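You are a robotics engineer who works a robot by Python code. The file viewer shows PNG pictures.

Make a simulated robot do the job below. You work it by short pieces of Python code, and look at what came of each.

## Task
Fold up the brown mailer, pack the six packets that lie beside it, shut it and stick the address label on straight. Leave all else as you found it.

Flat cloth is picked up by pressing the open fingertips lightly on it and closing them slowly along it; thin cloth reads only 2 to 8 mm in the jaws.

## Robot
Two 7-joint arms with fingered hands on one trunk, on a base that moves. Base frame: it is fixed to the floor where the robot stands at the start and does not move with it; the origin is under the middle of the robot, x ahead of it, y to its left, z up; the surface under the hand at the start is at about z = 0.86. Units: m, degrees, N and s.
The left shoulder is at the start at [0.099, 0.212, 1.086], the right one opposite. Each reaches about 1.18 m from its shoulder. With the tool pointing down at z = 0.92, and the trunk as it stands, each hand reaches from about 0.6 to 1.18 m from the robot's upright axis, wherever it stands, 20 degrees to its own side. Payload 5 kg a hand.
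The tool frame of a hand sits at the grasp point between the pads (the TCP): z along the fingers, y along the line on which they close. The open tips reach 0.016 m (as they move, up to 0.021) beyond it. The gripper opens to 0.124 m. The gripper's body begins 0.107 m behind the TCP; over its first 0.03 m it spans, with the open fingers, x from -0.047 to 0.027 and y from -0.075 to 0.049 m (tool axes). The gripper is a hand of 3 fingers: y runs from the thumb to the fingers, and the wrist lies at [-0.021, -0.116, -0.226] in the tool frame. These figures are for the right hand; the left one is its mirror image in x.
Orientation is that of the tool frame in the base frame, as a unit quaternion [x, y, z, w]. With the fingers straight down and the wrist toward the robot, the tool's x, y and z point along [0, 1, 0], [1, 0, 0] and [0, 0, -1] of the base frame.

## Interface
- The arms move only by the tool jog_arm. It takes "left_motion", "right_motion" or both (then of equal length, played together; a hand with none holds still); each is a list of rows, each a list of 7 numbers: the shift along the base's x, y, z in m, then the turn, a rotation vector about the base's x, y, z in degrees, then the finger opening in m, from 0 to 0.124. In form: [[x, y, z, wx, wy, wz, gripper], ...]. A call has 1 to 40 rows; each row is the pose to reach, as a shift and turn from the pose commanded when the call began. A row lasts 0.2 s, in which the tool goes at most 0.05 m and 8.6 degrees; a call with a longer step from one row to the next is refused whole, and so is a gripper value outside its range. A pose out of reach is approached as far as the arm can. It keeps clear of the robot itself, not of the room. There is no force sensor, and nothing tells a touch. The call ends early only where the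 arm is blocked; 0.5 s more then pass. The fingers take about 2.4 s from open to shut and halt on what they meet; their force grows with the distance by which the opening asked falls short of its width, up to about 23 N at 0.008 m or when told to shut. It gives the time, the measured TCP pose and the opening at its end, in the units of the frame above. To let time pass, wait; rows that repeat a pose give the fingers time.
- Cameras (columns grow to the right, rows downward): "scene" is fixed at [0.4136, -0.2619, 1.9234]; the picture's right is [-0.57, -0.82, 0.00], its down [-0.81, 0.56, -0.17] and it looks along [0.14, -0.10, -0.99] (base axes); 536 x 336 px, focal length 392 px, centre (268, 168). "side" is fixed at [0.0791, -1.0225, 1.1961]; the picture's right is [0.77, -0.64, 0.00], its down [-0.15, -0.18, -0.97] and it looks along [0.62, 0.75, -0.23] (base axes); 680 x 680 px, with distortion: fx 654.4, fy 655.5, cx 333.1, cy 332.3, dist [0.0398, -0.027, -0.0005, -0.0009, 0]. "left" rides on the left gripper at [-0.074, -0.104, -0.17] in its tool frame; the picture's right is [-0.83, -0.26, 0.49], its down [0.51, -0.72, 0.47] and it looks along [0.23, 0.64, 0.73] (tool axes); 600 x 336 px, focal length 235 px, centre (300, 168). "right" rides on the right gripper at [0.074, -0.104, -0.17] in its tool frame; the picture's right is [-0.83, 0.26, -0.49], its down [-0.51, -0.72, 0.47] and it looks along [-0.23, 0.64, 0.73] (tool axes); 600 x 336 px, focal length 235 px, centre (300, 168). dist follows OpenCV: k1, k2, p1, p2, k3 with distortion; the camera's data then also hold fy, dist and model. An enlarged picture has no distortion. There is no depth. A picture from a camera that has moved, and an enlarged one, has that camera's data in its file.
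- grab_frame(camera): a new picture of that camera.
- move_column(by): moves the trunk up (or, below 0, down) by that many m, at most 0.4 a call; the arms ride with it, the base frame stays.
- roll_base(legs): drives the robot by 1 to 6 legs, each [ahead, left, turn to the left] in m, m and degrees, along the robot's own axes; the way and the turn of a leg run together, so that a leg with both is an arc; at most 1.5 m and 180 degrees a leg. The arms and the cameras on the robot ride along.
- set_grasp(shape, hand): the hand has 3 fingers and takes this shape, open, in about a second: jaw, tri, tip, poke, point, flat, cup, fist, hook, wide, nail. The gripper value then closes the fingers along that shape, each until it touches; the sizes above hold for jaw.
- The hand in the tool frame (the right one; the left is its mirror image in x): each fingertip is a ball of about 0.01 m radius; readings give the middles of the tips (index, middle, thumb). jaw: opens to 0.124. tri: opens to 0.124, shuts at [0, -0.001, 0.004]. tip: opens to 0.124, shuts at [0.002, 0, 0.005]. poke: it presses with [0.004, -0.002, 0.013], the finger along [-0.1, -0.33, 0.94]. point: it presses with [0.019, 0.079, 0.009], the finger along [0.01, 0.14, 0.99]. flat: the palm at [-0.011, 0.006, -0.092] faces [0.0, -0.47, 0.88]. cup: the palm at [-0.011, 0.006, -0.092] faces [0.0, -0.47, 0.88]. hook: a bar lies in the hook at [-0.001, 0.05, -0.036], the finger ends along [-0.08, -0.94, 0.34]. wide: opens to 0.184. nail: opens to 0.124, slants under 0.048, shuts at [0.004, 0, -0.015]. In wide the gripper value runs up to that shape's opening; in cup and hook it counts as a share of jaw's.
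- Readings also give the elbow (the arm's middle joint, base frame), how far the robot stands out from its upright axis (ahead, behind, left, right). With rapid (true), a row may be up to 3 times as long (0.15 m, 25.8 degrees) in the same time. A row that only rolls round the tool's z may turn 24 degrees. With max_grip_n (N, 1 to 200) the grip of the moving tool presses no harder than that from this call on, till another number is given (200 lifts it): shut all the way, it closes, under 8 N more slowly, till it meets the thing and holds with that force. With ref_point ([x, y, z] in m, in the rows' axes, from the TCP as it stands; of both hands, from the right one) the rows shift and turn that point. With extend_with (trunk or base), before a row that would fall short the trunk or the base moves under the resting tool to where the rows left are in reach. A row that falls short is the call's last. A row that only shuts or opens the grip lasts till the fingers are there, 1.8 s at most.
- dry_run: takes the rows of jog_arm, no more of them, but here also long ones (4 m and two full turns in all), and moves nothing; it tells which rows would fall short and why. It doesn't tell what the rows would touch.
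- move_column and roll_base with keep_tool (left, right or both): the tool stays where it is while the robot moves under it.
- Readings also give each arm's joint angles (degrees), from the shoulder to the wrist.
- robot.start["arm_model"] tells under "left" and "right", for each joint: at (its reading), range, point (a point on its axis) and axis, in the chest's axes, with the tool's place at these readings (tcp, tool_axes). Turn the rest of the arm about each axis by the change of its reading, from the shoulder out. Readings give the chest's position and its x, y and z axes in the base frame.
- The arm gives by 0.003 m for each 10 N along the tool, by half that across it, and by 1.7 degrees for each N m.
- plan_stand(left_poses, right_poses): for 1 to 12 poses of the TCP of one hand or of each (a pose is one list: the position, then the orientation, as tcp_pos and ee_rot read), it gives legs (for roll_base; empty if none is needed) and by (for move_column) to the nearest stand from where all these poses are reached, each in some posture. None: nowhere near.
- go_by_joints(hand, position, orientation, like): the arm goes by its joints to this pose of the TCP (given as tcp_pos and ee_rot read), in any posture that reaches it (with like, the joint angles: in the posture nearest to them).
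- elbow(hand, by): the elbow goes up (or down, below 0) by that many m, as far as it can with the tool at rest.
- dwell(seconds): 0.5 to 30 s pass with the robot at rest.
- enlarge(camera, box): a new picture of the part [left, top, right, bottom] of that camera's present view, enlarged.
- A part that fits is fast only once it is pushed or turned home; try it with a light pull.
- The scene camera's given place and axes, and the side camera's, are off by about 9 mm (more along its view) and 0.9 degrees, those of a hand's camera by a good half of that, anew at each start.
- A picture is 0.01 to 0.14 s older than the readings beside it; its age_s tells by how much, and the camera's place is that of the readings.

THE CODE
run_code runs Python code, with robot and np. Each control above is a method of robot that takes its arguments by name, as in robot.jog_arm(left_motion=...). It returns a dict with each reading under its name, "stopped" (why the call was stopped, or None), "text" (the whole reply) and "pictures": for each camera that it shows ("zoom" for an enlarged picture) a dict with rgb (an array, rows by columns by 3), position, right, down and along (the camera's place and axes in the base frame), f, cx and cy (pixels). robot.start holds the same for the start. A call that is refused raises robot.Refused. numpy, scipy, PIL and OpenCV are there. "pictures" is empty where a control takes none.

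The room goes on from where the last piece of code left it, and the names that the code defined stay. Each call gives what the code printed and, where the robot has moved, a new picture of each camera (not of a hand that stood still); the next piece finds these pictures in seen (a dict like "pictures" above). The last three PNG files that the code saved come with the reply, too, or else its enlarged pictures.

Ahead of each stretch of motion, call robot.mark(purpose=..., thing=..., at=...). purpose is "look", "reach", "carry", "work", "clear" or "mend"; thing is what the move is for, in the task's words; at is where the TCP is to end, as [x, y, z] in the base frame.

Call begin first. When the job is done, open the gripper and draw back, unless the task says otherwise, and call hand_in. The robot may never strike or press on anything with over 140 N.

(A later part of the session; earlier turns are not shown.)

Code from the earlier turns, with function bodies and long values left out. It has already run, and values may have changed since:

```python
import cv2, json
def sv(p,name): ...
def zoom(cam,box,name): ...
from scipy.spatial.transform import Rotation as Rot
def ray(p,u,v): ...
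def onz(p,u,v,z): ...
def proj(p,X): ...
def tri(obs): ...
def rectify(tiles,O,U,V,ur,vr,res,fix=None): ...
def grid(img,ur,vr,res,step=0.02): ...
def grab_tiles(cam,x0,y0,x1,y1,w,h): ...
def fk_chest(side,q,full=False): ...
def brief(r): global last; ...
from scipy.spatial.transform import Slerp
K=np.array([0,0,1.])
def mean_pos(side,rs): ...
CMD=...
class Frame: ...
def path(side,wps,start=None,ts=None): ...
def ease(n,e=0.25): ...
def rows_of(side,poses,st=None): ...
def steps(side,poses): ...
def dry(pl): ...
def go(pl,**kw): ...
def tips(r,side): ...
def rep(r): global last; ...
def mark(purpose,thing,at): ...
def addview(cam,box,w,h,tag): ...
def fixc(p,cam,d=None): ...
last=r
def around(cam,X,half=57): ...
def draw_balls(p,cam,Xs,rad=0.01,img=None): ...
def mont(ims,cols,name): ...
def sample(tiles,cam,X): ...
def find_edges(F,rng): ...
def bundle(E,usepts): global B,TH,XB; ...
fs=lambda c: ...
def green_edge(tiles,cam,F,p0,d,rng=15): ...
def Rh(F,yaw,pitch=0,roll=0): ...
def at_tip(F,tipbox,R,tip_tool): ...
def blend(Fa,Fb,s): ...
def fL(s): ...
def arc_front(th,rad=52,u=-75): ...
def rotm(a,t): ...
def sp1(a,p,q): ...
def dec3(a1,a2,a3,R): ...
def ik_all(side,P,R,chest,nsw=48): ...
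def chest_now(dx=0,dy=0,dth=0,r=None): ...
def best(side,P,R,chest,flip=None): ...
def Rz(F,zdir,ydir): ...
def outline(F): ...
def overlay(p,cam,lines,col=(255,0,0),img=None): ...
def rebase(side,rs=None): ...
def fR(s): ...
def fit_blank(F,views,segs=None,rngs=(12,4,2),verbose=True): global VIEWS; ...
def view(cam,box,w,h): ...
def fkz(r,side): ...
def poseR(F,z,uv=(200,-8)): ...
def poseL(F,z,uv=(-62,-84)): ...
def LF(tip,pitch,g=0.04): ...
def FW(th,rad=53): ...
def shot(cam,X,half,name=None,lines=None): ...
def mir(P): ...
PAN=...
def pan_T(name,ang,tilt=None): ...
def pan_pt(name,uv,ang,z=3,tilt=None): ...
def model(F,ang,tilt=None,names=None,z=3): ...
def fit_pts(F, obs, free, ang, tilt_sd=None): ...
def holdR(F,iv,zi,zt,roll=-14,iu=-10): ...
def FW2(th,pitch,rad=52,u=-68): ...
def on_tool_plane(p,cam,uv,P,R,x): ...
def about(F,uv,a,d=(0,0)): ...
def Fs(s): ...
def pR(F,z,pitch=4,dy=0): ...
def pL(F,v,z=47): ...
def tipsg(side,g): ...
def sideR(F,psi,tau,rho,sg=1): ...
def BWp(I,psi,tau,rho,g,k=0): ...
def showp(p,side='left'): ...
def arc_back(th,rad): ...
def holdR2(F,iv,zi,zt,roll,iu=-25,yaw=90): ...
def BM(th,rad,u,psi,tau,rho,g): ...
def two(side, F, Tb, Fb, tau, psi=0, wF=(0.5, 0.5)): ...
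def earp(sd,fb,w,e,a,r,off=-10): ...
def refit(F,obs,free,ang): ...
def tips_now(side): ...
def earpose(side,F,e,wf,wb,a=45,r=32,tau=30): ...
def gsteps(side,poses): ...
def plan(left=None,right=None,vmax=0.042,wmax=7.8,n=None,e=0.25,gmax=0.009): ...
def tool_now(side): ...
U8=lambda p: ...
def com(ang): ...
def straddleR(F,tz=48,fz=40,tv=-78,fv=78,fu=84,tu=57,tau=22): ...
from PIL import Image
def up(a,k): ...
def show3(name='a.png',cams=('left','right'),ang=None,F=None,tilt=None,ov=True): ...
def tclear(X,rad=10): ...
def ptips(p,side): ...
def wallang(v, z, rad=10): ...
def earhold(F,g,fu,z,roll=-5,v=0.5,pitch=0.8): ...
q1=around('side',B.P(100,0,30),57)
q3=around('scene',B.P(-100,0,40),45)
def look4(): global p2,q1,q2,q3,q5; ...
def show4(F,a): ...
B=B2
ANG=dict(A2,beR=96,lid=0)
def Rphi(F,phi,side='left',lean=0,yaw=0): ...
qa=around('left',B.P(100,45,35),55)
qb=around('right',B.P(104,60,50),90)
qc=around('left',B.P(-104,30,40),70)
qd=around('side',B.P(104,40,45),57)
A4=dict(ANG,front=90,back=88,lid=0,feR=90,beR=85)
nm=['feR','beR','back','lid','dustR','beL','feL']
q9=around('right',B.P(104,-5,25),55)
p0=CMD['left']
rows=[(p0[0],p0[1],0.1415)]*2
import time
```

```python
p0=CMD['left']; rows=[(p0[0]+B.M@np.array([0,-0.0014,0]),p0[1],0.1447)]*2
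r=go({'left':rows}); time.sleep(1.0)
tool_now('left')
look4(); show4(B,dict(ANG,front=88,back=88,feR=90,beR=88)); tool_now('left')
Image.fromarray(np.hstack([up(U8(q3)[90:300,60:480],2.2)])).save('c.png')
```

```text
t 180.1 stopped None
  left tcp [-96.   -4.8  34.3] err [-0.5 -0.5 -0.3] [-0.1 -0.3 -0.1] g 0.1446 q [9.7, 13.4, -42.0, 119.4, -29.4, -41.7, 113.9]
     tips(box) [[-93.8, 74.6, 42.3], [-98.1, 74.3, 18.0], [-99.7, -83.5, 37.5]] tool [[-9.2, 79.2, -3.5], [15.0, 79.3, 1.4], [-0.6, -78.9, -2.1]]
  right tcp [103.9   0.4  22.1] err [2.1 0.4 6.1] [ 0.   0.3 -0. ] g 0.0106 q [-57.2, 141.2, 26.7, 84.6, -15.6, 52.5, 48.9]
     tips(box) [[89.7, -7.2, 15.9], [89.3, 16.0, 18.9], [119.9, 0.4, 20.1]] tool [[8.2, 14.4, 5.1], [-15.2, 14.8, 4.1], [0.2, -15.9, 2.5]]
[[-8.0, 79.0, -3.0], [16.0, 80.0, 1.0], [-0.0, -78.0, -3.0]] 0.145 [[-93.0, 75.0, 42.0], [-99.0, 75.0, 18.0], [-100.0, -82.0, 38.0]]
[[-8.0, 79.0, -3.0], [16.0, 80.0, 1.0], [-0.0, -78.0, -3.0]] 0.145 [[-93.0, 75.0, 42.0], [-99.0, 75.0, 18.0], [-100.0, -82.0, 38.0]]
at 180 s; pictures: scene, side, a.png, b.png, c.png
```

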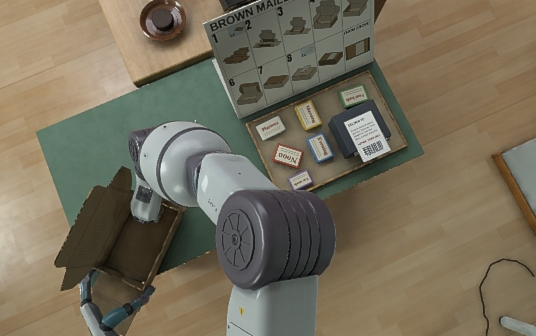

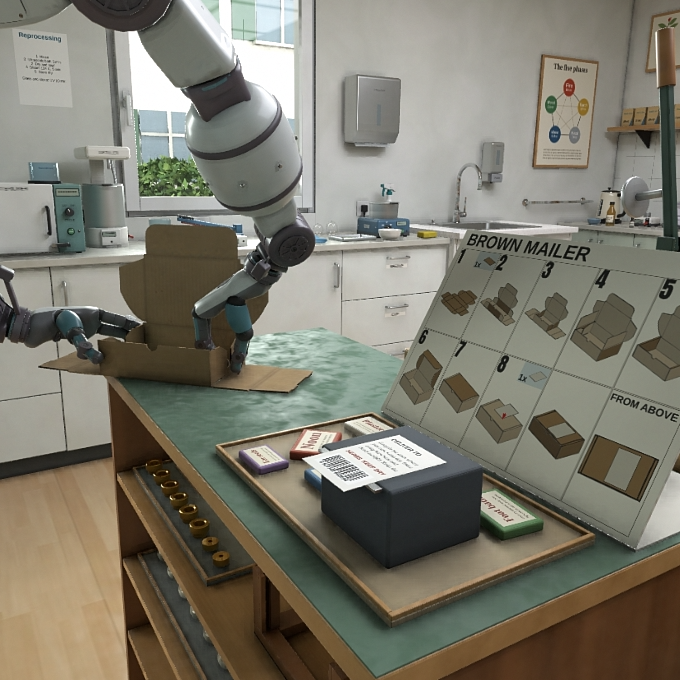

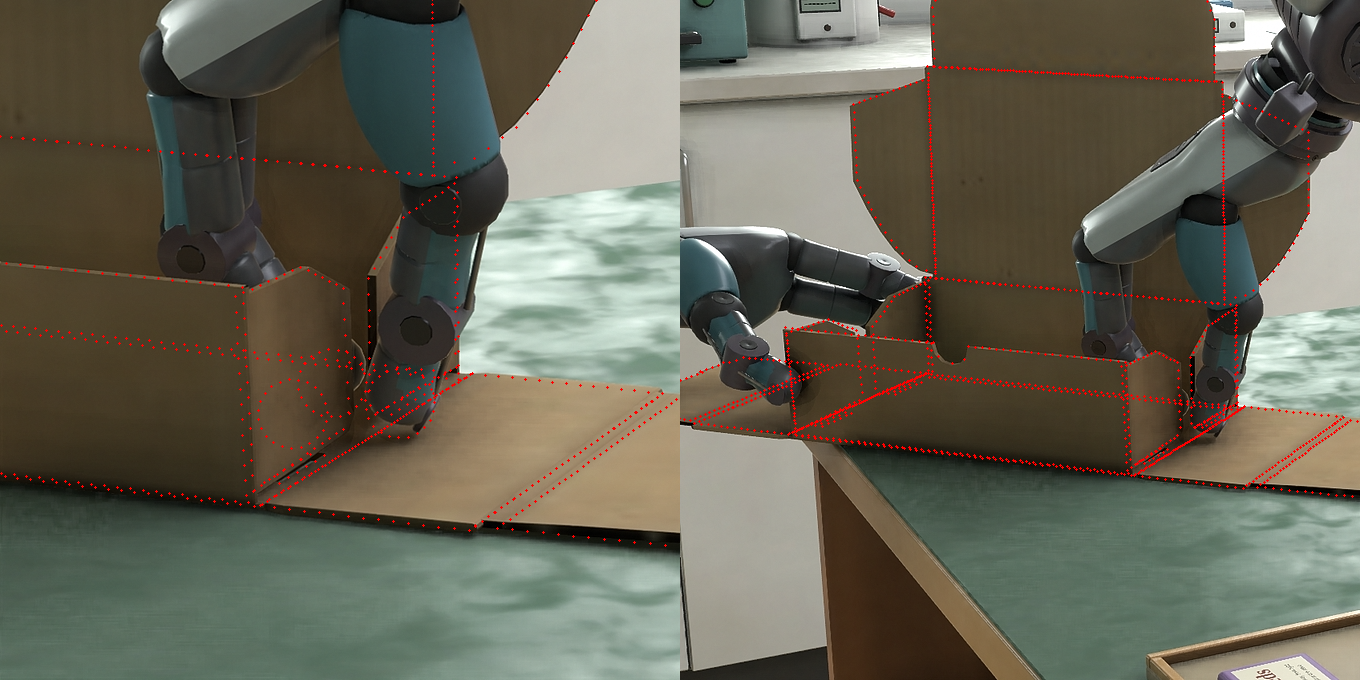

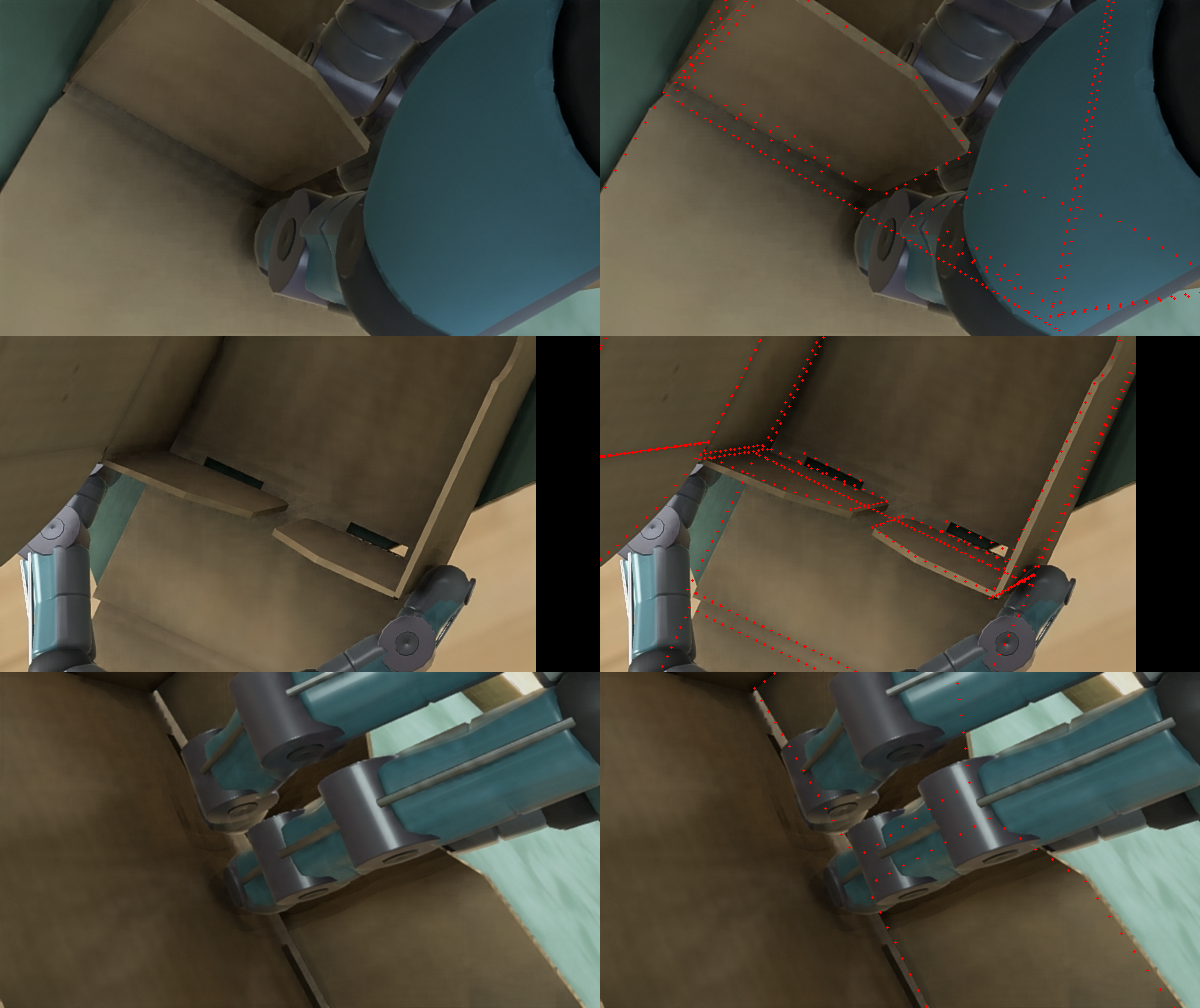

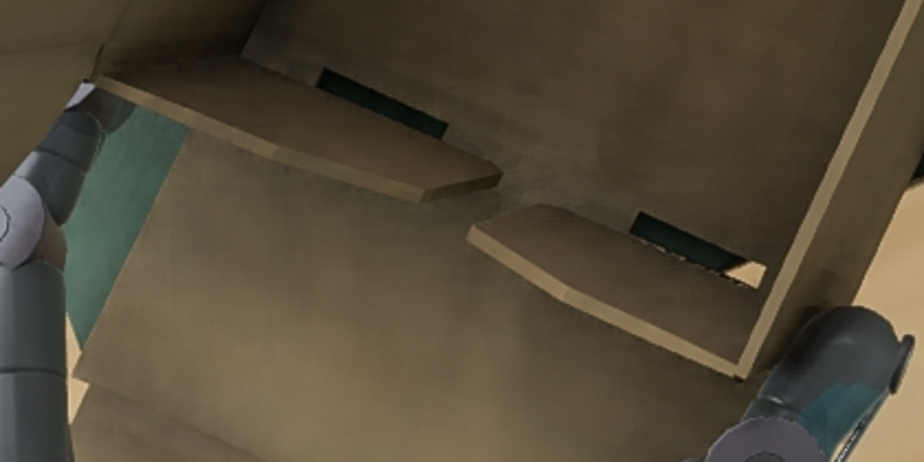

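```python
p0=CMD['right']; rows=[(p0[0]+B.M@np.array([-0.001,-0.0006,0]),p0[1],0.0)]*5
mark('reach','right ears of the mailer',rows[0][0]); r=go({'right':rows},max_grip_n=16); time.sleep(1.0)
tool_now('right'); tool_now('left')
look4(); show4(B,dict(ANG,front=88,back=88,feR=90,beR=90)); q9=around('right',B.P(104,-5,25),55)
Image.fromarray(up(U8(q9),1.5)).save('c.png')
```

```text
t 181.5 stopped None
  left tcp [-96.   -4.8  34.6] err [-0.5 -0.5  0. ] [-0.2 -0.4  0.1] g 0.1435 q [9.7, 13.3, -41.9, 119.4, -29.5, -41.7, 114.0]
     tips(box) [[-93.5, 75.1, 40.9], [-99.4, 73.0, 18.3], [-99.7, -81.7, 36.7]] tool [[-7.9, 79.7, -2.5], [15.3, 78.0, 0.4], [0.6, -77.0, -1.9]]
  right tcp [98.8  1.5 21.3] err [-2.   2.   5.3] [0.1 0.6 0. ] g 0.0001 q [-57.2, 141.1, 26.7, 85.0, -15.5, 52.3, 49.0]
     tips(box) [[90.8, -5.3, 15.3], [90.4, 16.7, 17.7], [106.5, 1.6, 18.1]] tool [[7.3, 8.1, 5.2], [-14.8, 8.5, 4.7], [0.2, -7.6, 3.4]]
[[8.0, 7.0, 5.0], [-15.0, 7.0, 4.0], [-0.0, -9.0, 3.0]] 0.0 [[94.0, -8.0, 10.0], [94.0, 14.0, 13.0], [110.0, 0.0, 14.0]]
[[-8.0, 79.0, -3.0], [16.0, 78.0, 1.0], [0.0, -77.0, -2.0]] 0.145 [[-93.0, 75.0, 42.0], [-98.0, 74.0, 18.0], [-99.0, -81.0, 37.0]]
at 182 s; pictures: scene, right, side, a.png, b.png, c.png
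```

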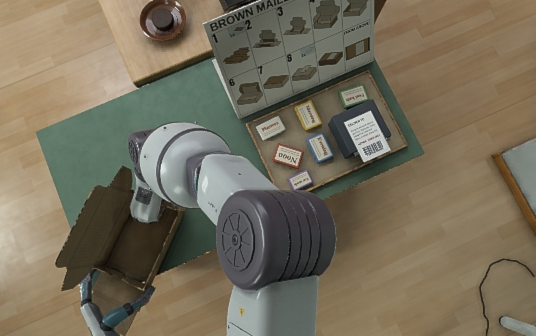

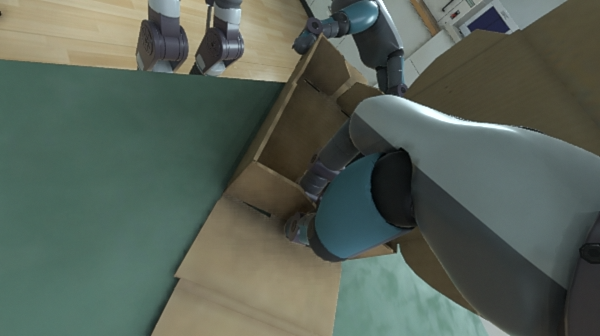

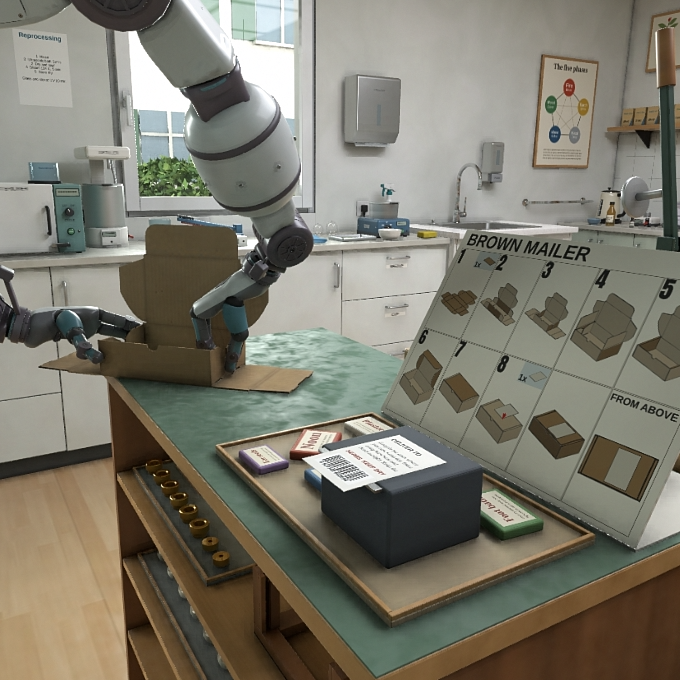

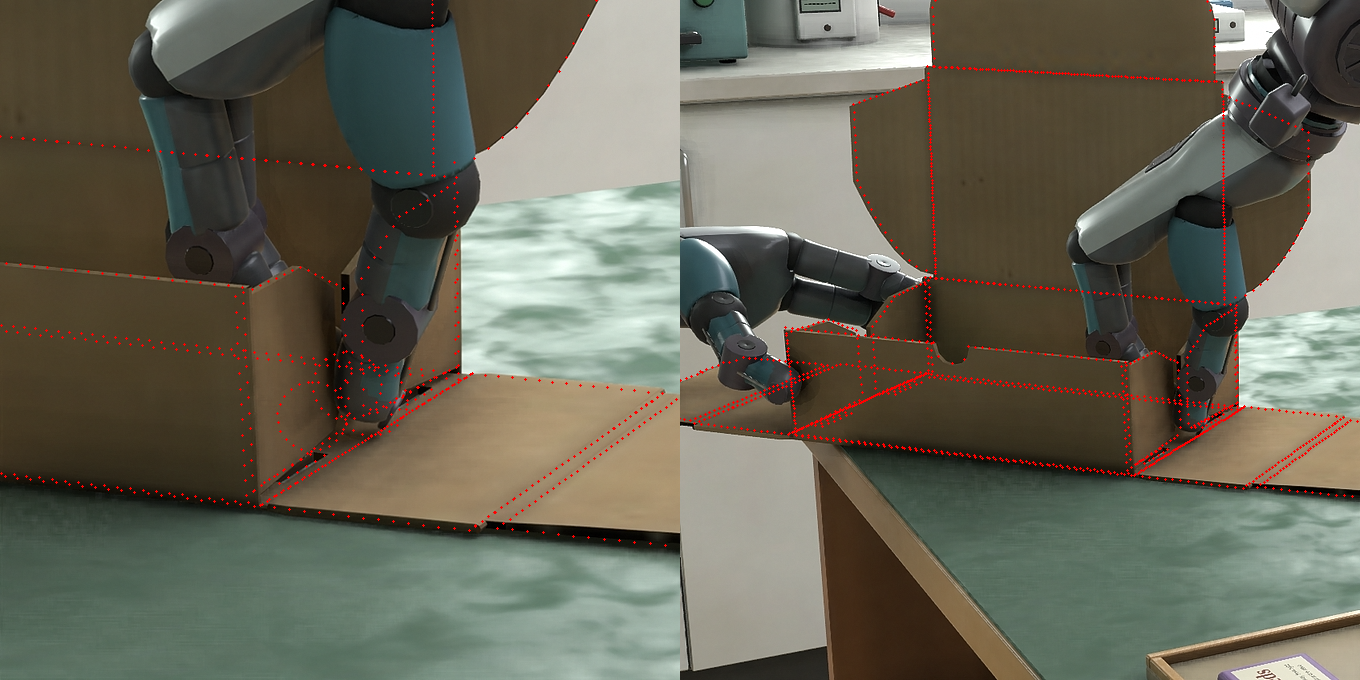

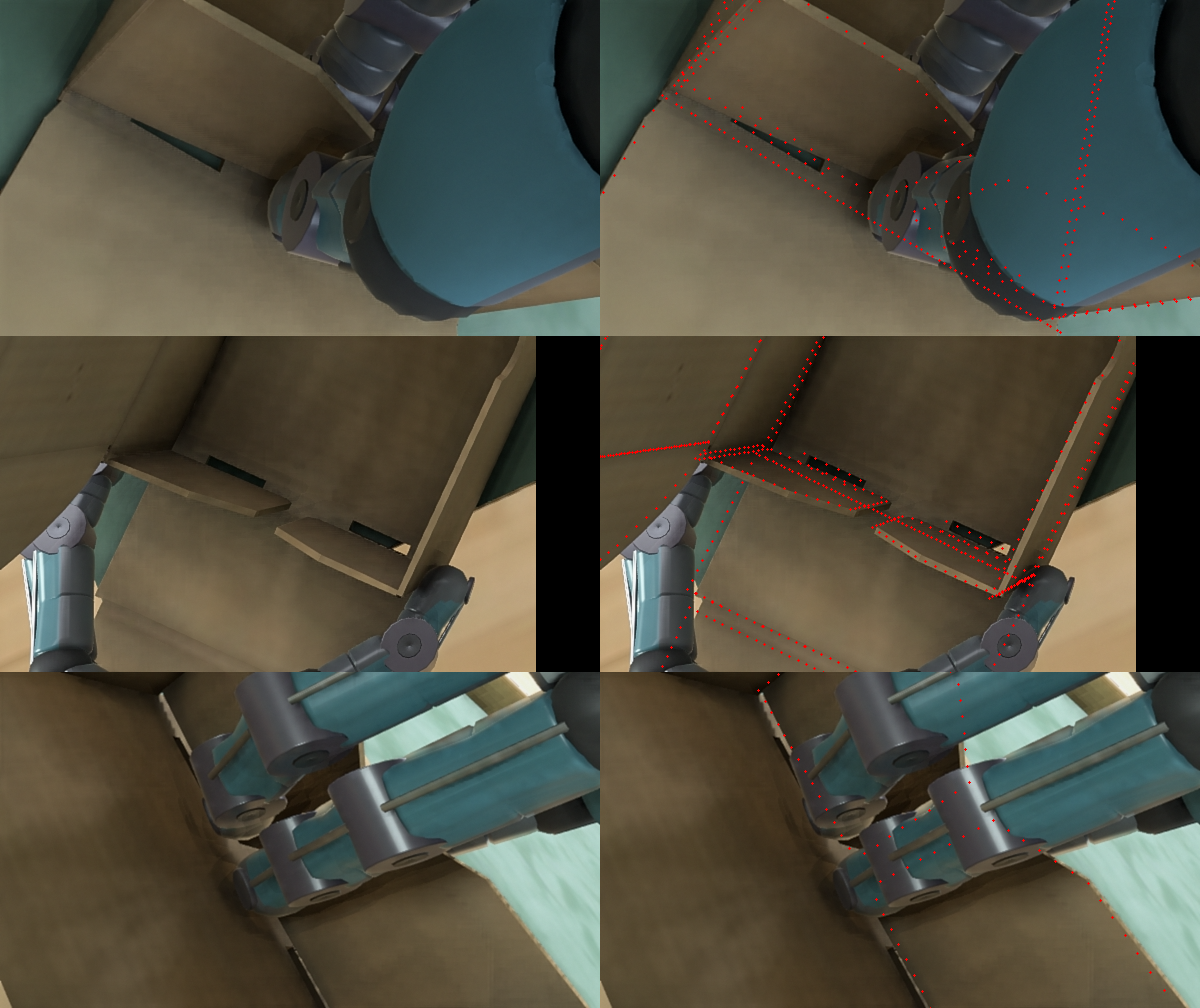

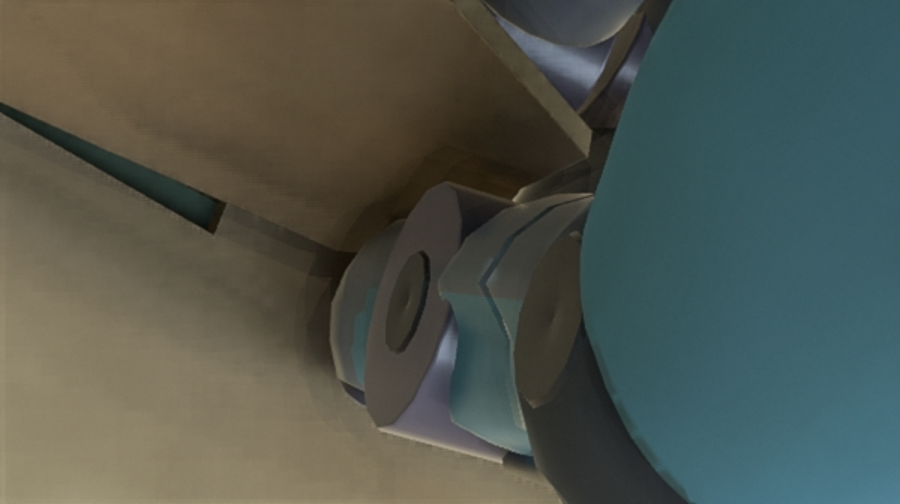

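```python
Pt=np.array(last['right_tcp_pos']); Rt=Rot.from_quat(last['right_ee_rot'])
def tp(p,cam,px,x,Pt=Pt,Rt=Rt):
    q=fixc(p,cam); d=np.array(q['along'])+(px[0]-p['cx'])/p['f']*np.array(q['right'])+(px[1]-p['cy'])/p['f']*np.array(q['down'])
    o=Rt.inv().apply(q['position']-Pt); d=Rt.inv().apply(d); return ((o+d*(x/1000-o[0])/d[0])*1000).round(1)
for n,px,x in (('PIP',(199,260),19),('MCP',(152,63),9),('thIP',(378,329),11),('thMCP',(411,206),13),('apex',(328,40),5),('palm1',(240,97),10),('palm2',(165,85),15),('meta1',(326,60),0),('meta2',(345,150),0),('meta3',(370,185),0),('metaO1',(452,20),0),('metaO2',(476,155),0),('nail',(385,426),0),('backPIP',(166,250),9),('backP1',(141,100),9),('knuck',(129,60),9)):
    print(n,tp(q1,'side',px,x))
qh=around('side',Pt+Rt.apply([0,-0.03,-0.11]),100)
img=U8(qh).copy(); q=fixc(qh,'side')
for y in range(-140,81,20):
    for z in range(-240,21,20):
        x=proj(q,Pt+Rt.apply(np.array([0,y,z])/1000))[0]; cv2.circle(img,(int(x[0]),int(x[1])),2 if (y%100==0 and z%100==0) else 1,(255,255,0) if (y==0 or z%100==0) else (255,0,0),-1)
Image.fromarray(up(img,1.4)).save('a.png')
```

```text
PIP [ 19.   31.5 -39. ]
MCP [  9.   45.7 -94.4]
thIP [ 11.  -19.6 -18.7]
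thMCP [ 13.  -34.8 -57.6]
apex [   5.    -9.3 -102.8]
palm1 [ 10.   17.8 -86. ]
palm2 [ 15.   38.6 -90. ]
meta1 [  0.   -5.4 -95.3]
meta2 [  0.   -8.6 -68.6]
meta3 [  0.  -15.6 -58.4]
metaO1 [  -0.   -46.2 -109.1]
metaO2 [  0.  -50.  -69.5]
nail [  0.  -13.   16.1]
backPIP [  9.   48.  -37.5]
backP1 [  9.   50.6 -83.1]
knuck [  9.   53.1 -95. ]
at 182 s; pictures: a.png
```

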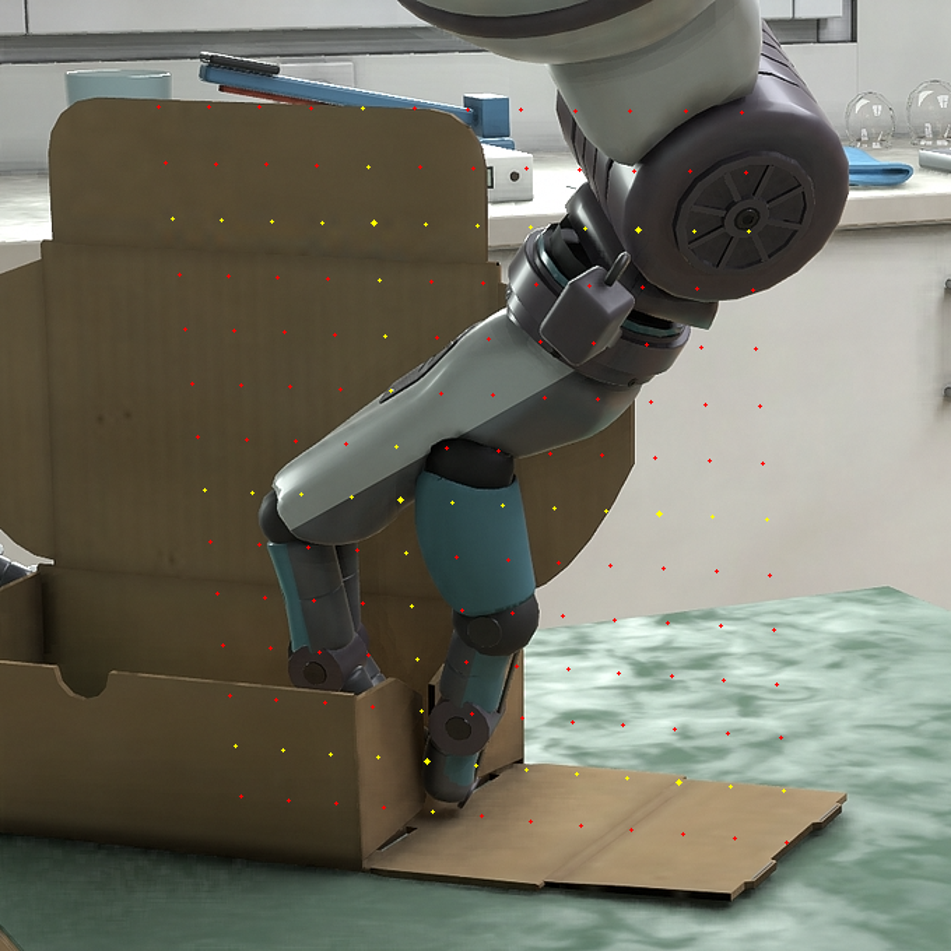

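```python
from scipy.optimize import brentq
def circ2(a,ra,b,rb,sg):
    d=np.linalg.norm(b-a); e=(b-a)/d; x=(d*d+ra*ra-rb*rb)/(2*d); h=np.sqrt(max(ra*ra-x*x,0)); return a+e*x+sg*h*np.array([e[1],-e[0]])
def hand2d(g):
    t=tipsg('left',max(g,0)); f=(t[0,1:]+t[1,1:])/2; th=t[2,1:]; M=np.array([41,-94.]); s=min(g/0.124,1.5)
    Pp=circ2(M,57,f,50.6+2.9*s,1); D=circ2(Pp,33,f,21,1)
    tm=np.array([-35-22*s,-58-7*s]); ti=circ2(tm,41.5,th,26,-1)
    dd=(f-D)/21; nail=f+dd*12+np.array([dd[1],-dd[0]])*6
    dt=(th-ti)/26; tn=th+dt*13+np.array([-dt[1],dt[0]])*1
    return dict(F=[(M,12),(Pp,11),(D,9.5),(f,9.5)],T=[(np.array([-25,-110.]),19),(tm,14),(ti,11),(th,9.5)],N=[(nail,0.5),(tn,0.5)],H=[(M,12),(np.array([0,-120.]),20),(np.array([-70,-165.]),30),(np.array([-116,-226.]),45)])
def W2(p,phi,c):
    a=np.radians(phi); return np.array(c)+p[0]*np.array([np.cos(a),np.sin(a)])+p[1]*np.array([np.sin(a),-np.cos(a)])
dv=lambda a:np.array([-np.cos(np.radians(a)),np.sin(np.radians(a))])
nv=lambda a:np.array([-np.sin(np.radians(a)),-np.cos(np.radians(a))])
def chain(t1,t2,t3):
    c1=np.array([-109.3,1.5]); c2=c1+63.5*dv(t1); c3=c2+6.4*dv(t1+t2); return [c1,c2,c3,c3+61.8*dv(t1+t2+t3)]
Mof=lambda t:(t if t<30 else 30+0.35*(t-30))+8
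tof=lambda M:max(0,M-8) if M<38 else 30+(M-38)/0.35
def state(al,r3=45,t1max=90):
    def st(M3):
        t3=tof(M3); t2=tof(M3*(r3+6.4*np.cos(np.radians(t3)))/r3); t1=tof(M3*(r3+6.4*np.cos(np.radians(t3))+63.5*np.cos(np.radians(min(t2+t3,45))))/r3); return min(t1,t1max),t2,t3
    return st(brentq(lambda M:sum(st(M))-al,0,80)) if al>0 else (0,0,0)
def place(al,phi,g,rt,gap=0):
    # hand place with the fingertip ball rt along the inner wall and the finger's outline touching it
    t=state(al); c=chain(*t); h=hand2d(g); d=dv(al); n=nv(al); pts=[(W2(p,phi,(0,0)),r) for p,r in h['F'][1:]+h['N'][:1]]
    s=rt-pts[2][0]@d; ok=[(p,r) for p,r in pts if s+p@d<=63]
    cand=[r-p@n for p,r in ok]
    for (p,r),(q,r2) in zip(pts[:2],pts[1:3]):
        a,b=s+p@d,s+q@d
        if a>63>b: w=(a-63)/(a-b); cand.append(r*(1-w)+r2*w-(p*(1-w)+q*w)@n)
    return c[2]+d*s+n*(max(cand)+1.5+gap),t
def draw2(img,cen,phi,g,t,sc=2.2,o=(880,500),col=(0,0,255)):
    px=lambda p:(int(o[0]+p[0]*sc),int(o[1]-p[1]*sc)); h=hand2d(g)
    for k,L in h.items():
        P=[(W2(p,phi,cen),r) for p,r in L]
        for p,r in P: cv2.circle(img,px(p),max(1,int(r*sc)),col,1)
        if k!='N':
            for a,b in zip(P[:-1],P[1:]): cv2.line(img,px(a[0]),px(b[0]),col,1)
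    c=chain(*t)
    for a,b in zip(c[:-1],c[1:]): cv2.line(img,px(a),px(b),(160,90,0),3)
    cv2.line(img,px((-165,0)),px((0,0)),(0,120,0),2); cv2.line(img,px((-165,0)),px((-165,-100)),(0,120,0),2)
G0=0.055; PH=[]
def phi_for(al,g,rt,tu):
    f=lambda ph:W2(hand2d(g)['T'][3][0],ph,place(al,ph,g,rt)[0])[0]-tu
    return brentq(f,-20,100)
for al,rt in ((0,12),(20,16),(40,24),(60,33),(80,40),(100,44),(115,45)):
    cen,t=place(al,74,G0,rt); PH.append((al,74,G0,cen,t))
for al,g,rt in ((135,G0,45),(155,G0,44),(175,G0,43),(190,G0,42),(210,0.046,41),(230,0.036,42),(250,0.023,44),(262,0.014,45)):
    def f(ph):
        cen,t=place(al,ph,g,rt); return W2(hand2d(g)['T'][3][0],ph,cen)[0]
    phs=np.arange(74,-12,-1.); us=np.array([f(p) for p in phs]); i=np.argmax(us<=-122) if (us<=-122).any() else np.argmin(us); cen,t=place(al,phs[i],g,rt); PH.append((al,phs[i],g,cen,t))
ims=[]
for al,ph,g,cen,t in PH:
    h=hand2d(g); print(al,ph,g,cen.round(0),np.round(t),'tip',W2(h['F'][3][0],ph,cen).round(0),'thumb',W2(h['T'][3][0],ph,cen).round(0))
    img=np.full((330,380,3),255,np.uint8); draw2(img,cen,ph,g,t,sc=1.1,o=(380,200)); cv2.putText(img,str(al),(5,15),0,0.5,(0,0,0),1); ims.append(img)
mont(ims,4,'a.png')
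```

```text
0 74 0.055 [-207.  -81.] [0 0 0] tip [-191.  -47.] thumb [-214. -119.]
20 74 0.055 [-218.  -39.] [16.  3.  1.] tip [-203.   -5.] thumb [-225.  -77.]
40 74 0.055 [-218.   -1.] [27.  8.  6.] tip [-202.   34.] thumb [-225.  -38.]
60 74 0.055 [-205.   35.] [40. 11.  9.] tip [-189.   70.] thumb [-212.   -3.]
80 74 0.055 [-182.   62.] [55. 14. 11.] tip [-166.   97.] thumb [-189.   24.]
100 74 0.055 [-154.   78.] [69. 17. 14.] tip [-139.  113.] thumb [-161.   41.]
115 74 0.055 [-130.   83.] [79. 20. 16.] tip [-115.  117.] thumb [-137.   45.]
135 62.0 0.055 [-108.   83.] [90. 24. 21.] tip [-86. 114.] thumb [-123.   48.]
155 50.0 0.055 [-100.   77.] [90. 37. 28.] tip [-72. 103.] thumb [-122.   46.]
175 40.0 0.055 [-95.  68.] [90. 49. 36.] tip [-63.  88.] thumb [-122.   41.]
190 36.0 0.055 [-93.  57.] [90. 56. 44.] tip [-60.  75.] thumb [-122.   32.]
210 26.0 0.046 [-93.  49.] [90. 65. 55.] tip [-61.  59.] thumb [-122.   32.]
230 14.0 0.036 [-95.  41.] [90. 74. 66.] tip [-66.  43.] thumb [-122.   31.]
250 8.0 0.023 [-99.  30.] [90. 82. 78.] tip [-78.  28.] thumb [-121.   24.]
262 3.0 0.014 [-103.   26.] [90. 87. 85.] tip [-86.  22.] thumb [-121.   22.]
at 182 s; pictures: a.png
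```

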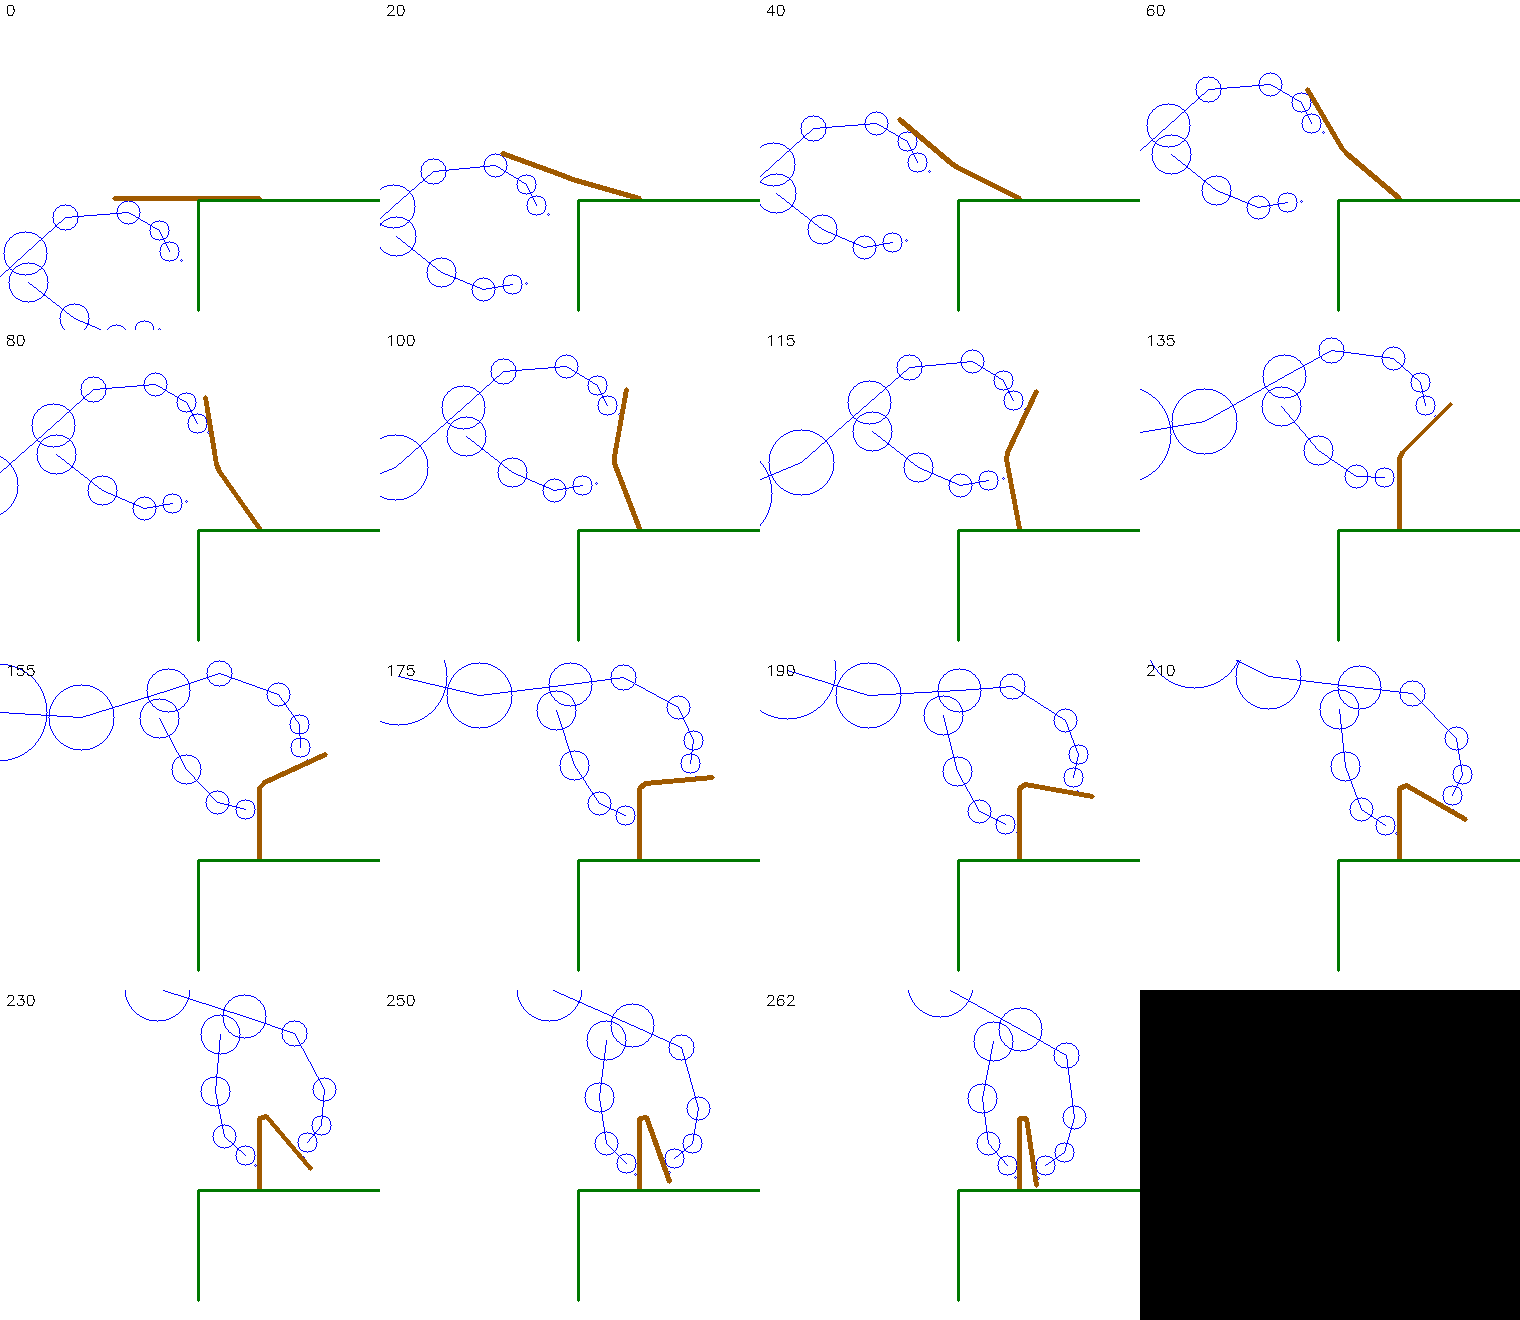

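```python
def hand3d(p,side='left'):
    h=hand2d(p[2]); sx=1 if side=='left' else -1; out=[]
    def cap(L,x,name):
        for (a,ra),(b,rb) in zip(L[:-1],L[1:]):
            for w in np.linspace(0,1,5): q=a*(1-w)+b*w; out.append((name,[sx*x,q[0],q[1]],ra*(1-w)+rb*w))
    cap(h['F'],-8.5,'ix'); cap(h['F'],16,'md'); cap(h['T'],0,'th'); cap(h['H'][:3],-6,'palm'); cap(h['H'][:3],14,'palm')
    out+=[('nail',[sx*-8.5,*h['N'][0][0]],1),('nail',[sx*16,*h['N'][0][0]],1),('nail',[0,*h['N'][1][0]],1),('wrist',[sx*21,-116,-226],52),('wrist',[sx*-10,-116,-226],45),('cam',[sx*-74,-104,-170],22),('ring',[0,-75,-175],40)]
    return [o[0] for o in out],p[0]+p[1].apply(np.array([o[1] for o in out])/1000),np.array([o[2] for o in out])
def pandist(Xb,name,ang,tilt=None):
    R,t=pan_T(name,ang,tilt); q=(Xb-t)@R; poly=np.array(PAN[name][3],np.float32)
    d2=np.array([max(0,-cv2.pointPolygonTest(poly,(float(a),float(b)),True)) for a,b in q[:,:2]])
    return np.hypot(d2,np.maximum(np.abs(q[:,2]-1.5)-1.5,0))
def clear(p,side,F,ang,skip=(),thr=8):
    n,X,r=hand3d(p,side); Xb=F.inv(X); res=[]
    for k in PAN:
        if k in skip: continue
        d=pandist(Xb,k,ang)-r; i=d.argmin()
        if d[i]<thr: res.append('%s-%s %.0f'%(n[i],k,d[i]))
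    d=tclear(X,0)-r; i=d.argmin()
    if d[i]<thr: res.append('%s-table %.0f'%(n[i],d[i]))
    return res
B=Frame(B.P(0.8,-0.3,0),B.ang); ANG.update(front=87.5,back=89,lid=0,feR=95,beR=95)
def P2(cen,phi,g,v,F=None,side='left'):
    F=F or B; return (F.P(cen[0]*(1 if side=='left' else -1),v,cen[1]),Rphi(F,phi,side),g)
c0,_=place(0,74,G0,10,gap=5); U0=P2(c0,74,G0,-15); U0a=P2(c0+[-45,-6],74,G0+0.005,-15)
R0=CMD['left'][1]; sl=Slerp([0,1],Rot.from_quat([R0.as_quat(),U0[1].as_quat()]))
WT=[(B.P(-112,-4,38),R0,0.156),(B.P(-190,-6,45),sl(0.1),0.135),(B.P(-268,-12,15),sl(0.45),0.095),(B.P(-278,-15,-62),sl(0.85),0.065),U0a,U0]
pl=plan(left=path('left',WT,ts=[3,7,12,17,20,23]),gmax=0.011,e=0.1)
for i,p in enumerate(pl['left']): print(i,B.inv(p[0]).round(0),round(p[2],3),clear(p,'left',B,ANG))
ARC=[]
for al,rt,v in ((0,10,-15),(20,11,-15),(40,17,-14),(60,28,-12),(80,38,-10),(100,43,-8),(115,45,-6)):
    cen,t=place(al,74 if al<110 else 72,G0,rt); ARC.append((al,P2(cen,74 if al<110 else 72,G0,v),t))
for al,ph,g,cen,t in PH[7:]: ARC.append((al,P2(cen+[-1.5,0],ph,g,-4),t))
for al,p,t in ARC: print(al,B.inv(p[0]).round(0),clear(p,'left',B,dict(ANG,outL=t[0],topL=t[1],inL=t[2])))
pa=plan(left=(lambda f:f)(path('left',[a[1] for a in ARC[:11]],start=U0)),n=24) if False else None
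dry({'left':pl['left'][::1]+[a[1] for a in ARC]});
```

```text
0 [-97.  -4.  35.] 0.147 ['th-front 8', 'ix-back -0', 'md-beL 1']
1 [-101.   -4.   36.] 0.15 ['ix-back 1', 'md-beL 3']
2 [-108.   -4.   37.] 0.154 ['ix-back 3', 'ix-beL 5']
3 [-118.   -4.   39.] 0.153 ['ix-back 6', 'ix-beL 6']
4 [-138.   -4.   41.] 0.148 []
5 [-162.   -5.   44.] 0.142 []
6 [-185.   -6.   45.] 0.136 []
7 [-205.   -7.   44.] 0.129 []
8 [-225.   -8.   39.] 0.12 []
9 [-245.  -10.   32.] 0.112 ['th-inL 4']
10 [-260.  -11.   24.] 0.103 []
11 [-268.  -12.   15.] 0.095 []
12 [-272.  -13.    2.] 0.088 []
13 [-274.  -14.  -15.] 0.082 ['nail-inL 6']
14 [-277.  -14.  -34.] 0.076 ['nail-inL 4']
15 [-278.  -15.  -52.] 0.069 []
16 [-277.  -15.  -66.] 0.064 []
17 [-269.  -15.  -80.] 0.063 []
18 [-256.  -15.  -91.] 0.061 []
19 [-243.  -15.  -92.] 0.059 []
20 [-228.  -15.  -91.] 0.057 []
21 [-213.  -15.  -89.] 0.056 ['ix-inL 7']
22 [-205.  -15.  -86.] 0.055 ['ix-inL 5']
0 [-205.  -15.  -81.] ['ix-inL 0']
20 [-213.  -15.  -41.] ['ix-inL 0']
40 [-212.  -14.   -5.] ['ix-inL -0']
60 [-202.  -12.   31.] ['ix-inL 0']
80 [-181.  -10.   60.] ['nail-inL -0']
100 [-154.   -8.   77.] ['nail-inL -0']
115 [-131.   -6.   83.] ['nail-outL 6', 'nail-inL -0']
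135 [-109.   -4.   83.] ['nail-feL 3', 'nail-outL -0', 'nail-inL 1']
155 [-102.   -4.   77.] ['nail-feL 3', 'nail-outL -1', 'nail-inL 0']
175 [-96.  -4.  68.] ['nail-feL 4', 'nail-outL 0', 'nail-inL -0']
190 [-95.  -4.  57.] ['nail-feL 4', 'nail-outL 1', 'nail-inL -1']
210 [-95.  -4.  49.] ['nail-feL 5', 'nail-outL 2', 'nail-inL -1']
230 [-96.  -4.  41.] ['nail-feL 6', 'nail-outL 3', 'nail-inL -1']
250 [-101.   -4.   30.] ['th-feL 6', 'th-outL 2', 'md-inL -1']
262 [-104.   -4.   26.] ['nail-base 7', 'th-feL 5', 'md-beL 5', 'th-outL 2', 'md-inL -1']
38 rows: every row is in reach
left fingertips at the last pose, as now bent (base frame): [[0.563, 0.029, 0.891], [0.583, 0.042, 0.887], [0.488, 0.166, 0.883]]
at 182 s; pictures: scene, side
```

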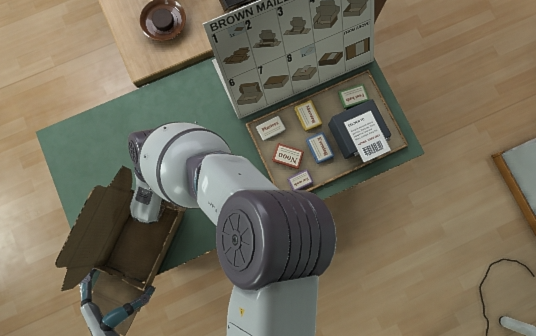

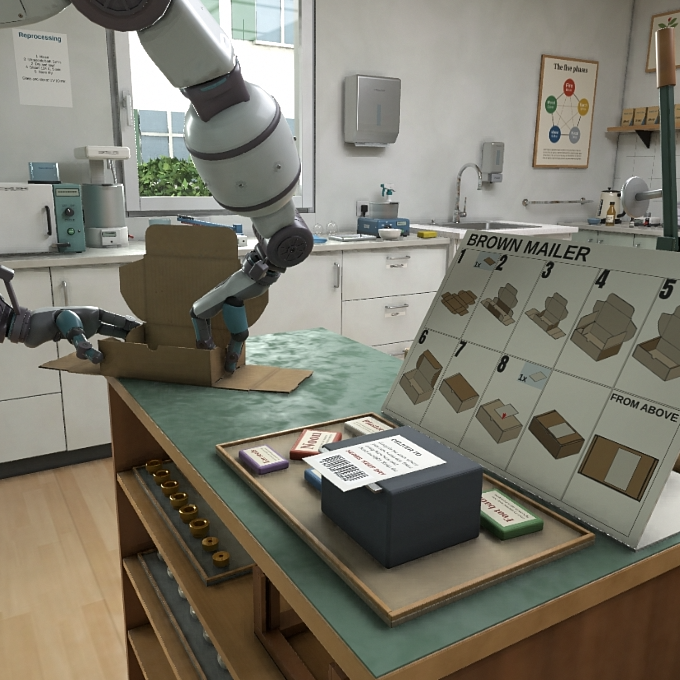

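```python
WT=[(B.P(-112,-4,38),R0,0.156),(B.P(-195,-6,47),sl(0.1),0.135),(B.P(-280,-12,17),sl(0.45),0.095),(B.P(-290,-15,-62),sl(0.85),0.062),P2(c0+[-45,-8],74,G0,-15),U0]
pr=CMD['right']; pr2=(pr[0]-K*0.0025,pr[1],0.0)
pl=plan(left=path('left',WT,ts=[3,7,12,17,20,23]),right=path('right',[pr2,pr2],ts=[2,23]),gmax=0.011,e=0.1)
print([(i,clear(p,'left',B,ANG,thr=7)) for i,p in enumerate(pl['left']) if clear(p,'left',B,ANG,thr=7)])
mark('reach','left side wall of the mailer',U0[0]); r=go(pl); time.sleep(0.5)
tool_now('left'); tool_now('right')
q3=around('scene',B.P(-100,0,40),45); p2=around('side',B.P(-60,0,30),130); q1=around('side',B.P(100,0,30),57); q5=around('left',B.P(-220,-15,0),200)
mont([overlay(q1,'side',model(B,ANG)),overlay(p2,'side',model(B,ANG))],2,'a.png'); mont([U8(q3),overlay(q3,'scene',model(B,ANG)),U8(q5)],2,'b.png')
```

```text
[(0, ['ix-back -0', 'md-beL 1']), (1, ['ix-back 1', 'md-beL 3']), (2, ['ix-back 3', 'ix-beL 5']), (3, ['ix-back 6', 'ix-beL 7']), (22, ['ix-inL 5'])]
t 187.4 stopped None
  left tcp [-205.1  -14.3  -86.9] err [-0.6  0.7 -0.5] [-0.3 -0.4 -0.3] g 0.0553 q [2.1, 12.1, -18.2, 90.3, -40.2, 53.8, 50.0]
     tips(box) [[-191.0, -24.2, -52.0], [-190.2, 0.0, -52.5], [-212.0, -14.4, -123.8]] tool [[-10.0, 37.4, 4.3], [14.2, 37.2, 5.0], [0.1, -37.4, 3.3]]
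  right tcp [98.   1.7 20.9] err [-2.   2.   7.4] [0.3 0.4 0.3] g 0.0001 q [-57.4, 141.2, 26.7, 84.8, -15.5, 52.3, 48.9]
     tips(box) [[91.2, -5.4, 16.0], [89.5, 16.9, 17.3], [106.7, 2.5, 17.4]] tool [[7.5, 6.9, 4.0], [-14.8, 8.5, 4.7], [-0.4, -8.6, 3.8]]
[[-8.0, 37.0, 4.0], [16.0, 37.0, 5.0], [0.0, -39.0, 3.0]] 0.055 [[-190.0, -23.0, -52.0], [-190.0, 1.0, -52.0], [-212.0, -15.0, -124.0]]
[[8.0, 6.0, 4.0], [-15.0, 7.0, 5.0], [0.0, -10.0, 3.0]] 0.0 [[94.0, -8.0, 9.0], [93.0, 15.0, 10.0], [110.0, -0.0, 11.0]]
at 187 s; pictures: scene, left, side, a.png, b.png
```

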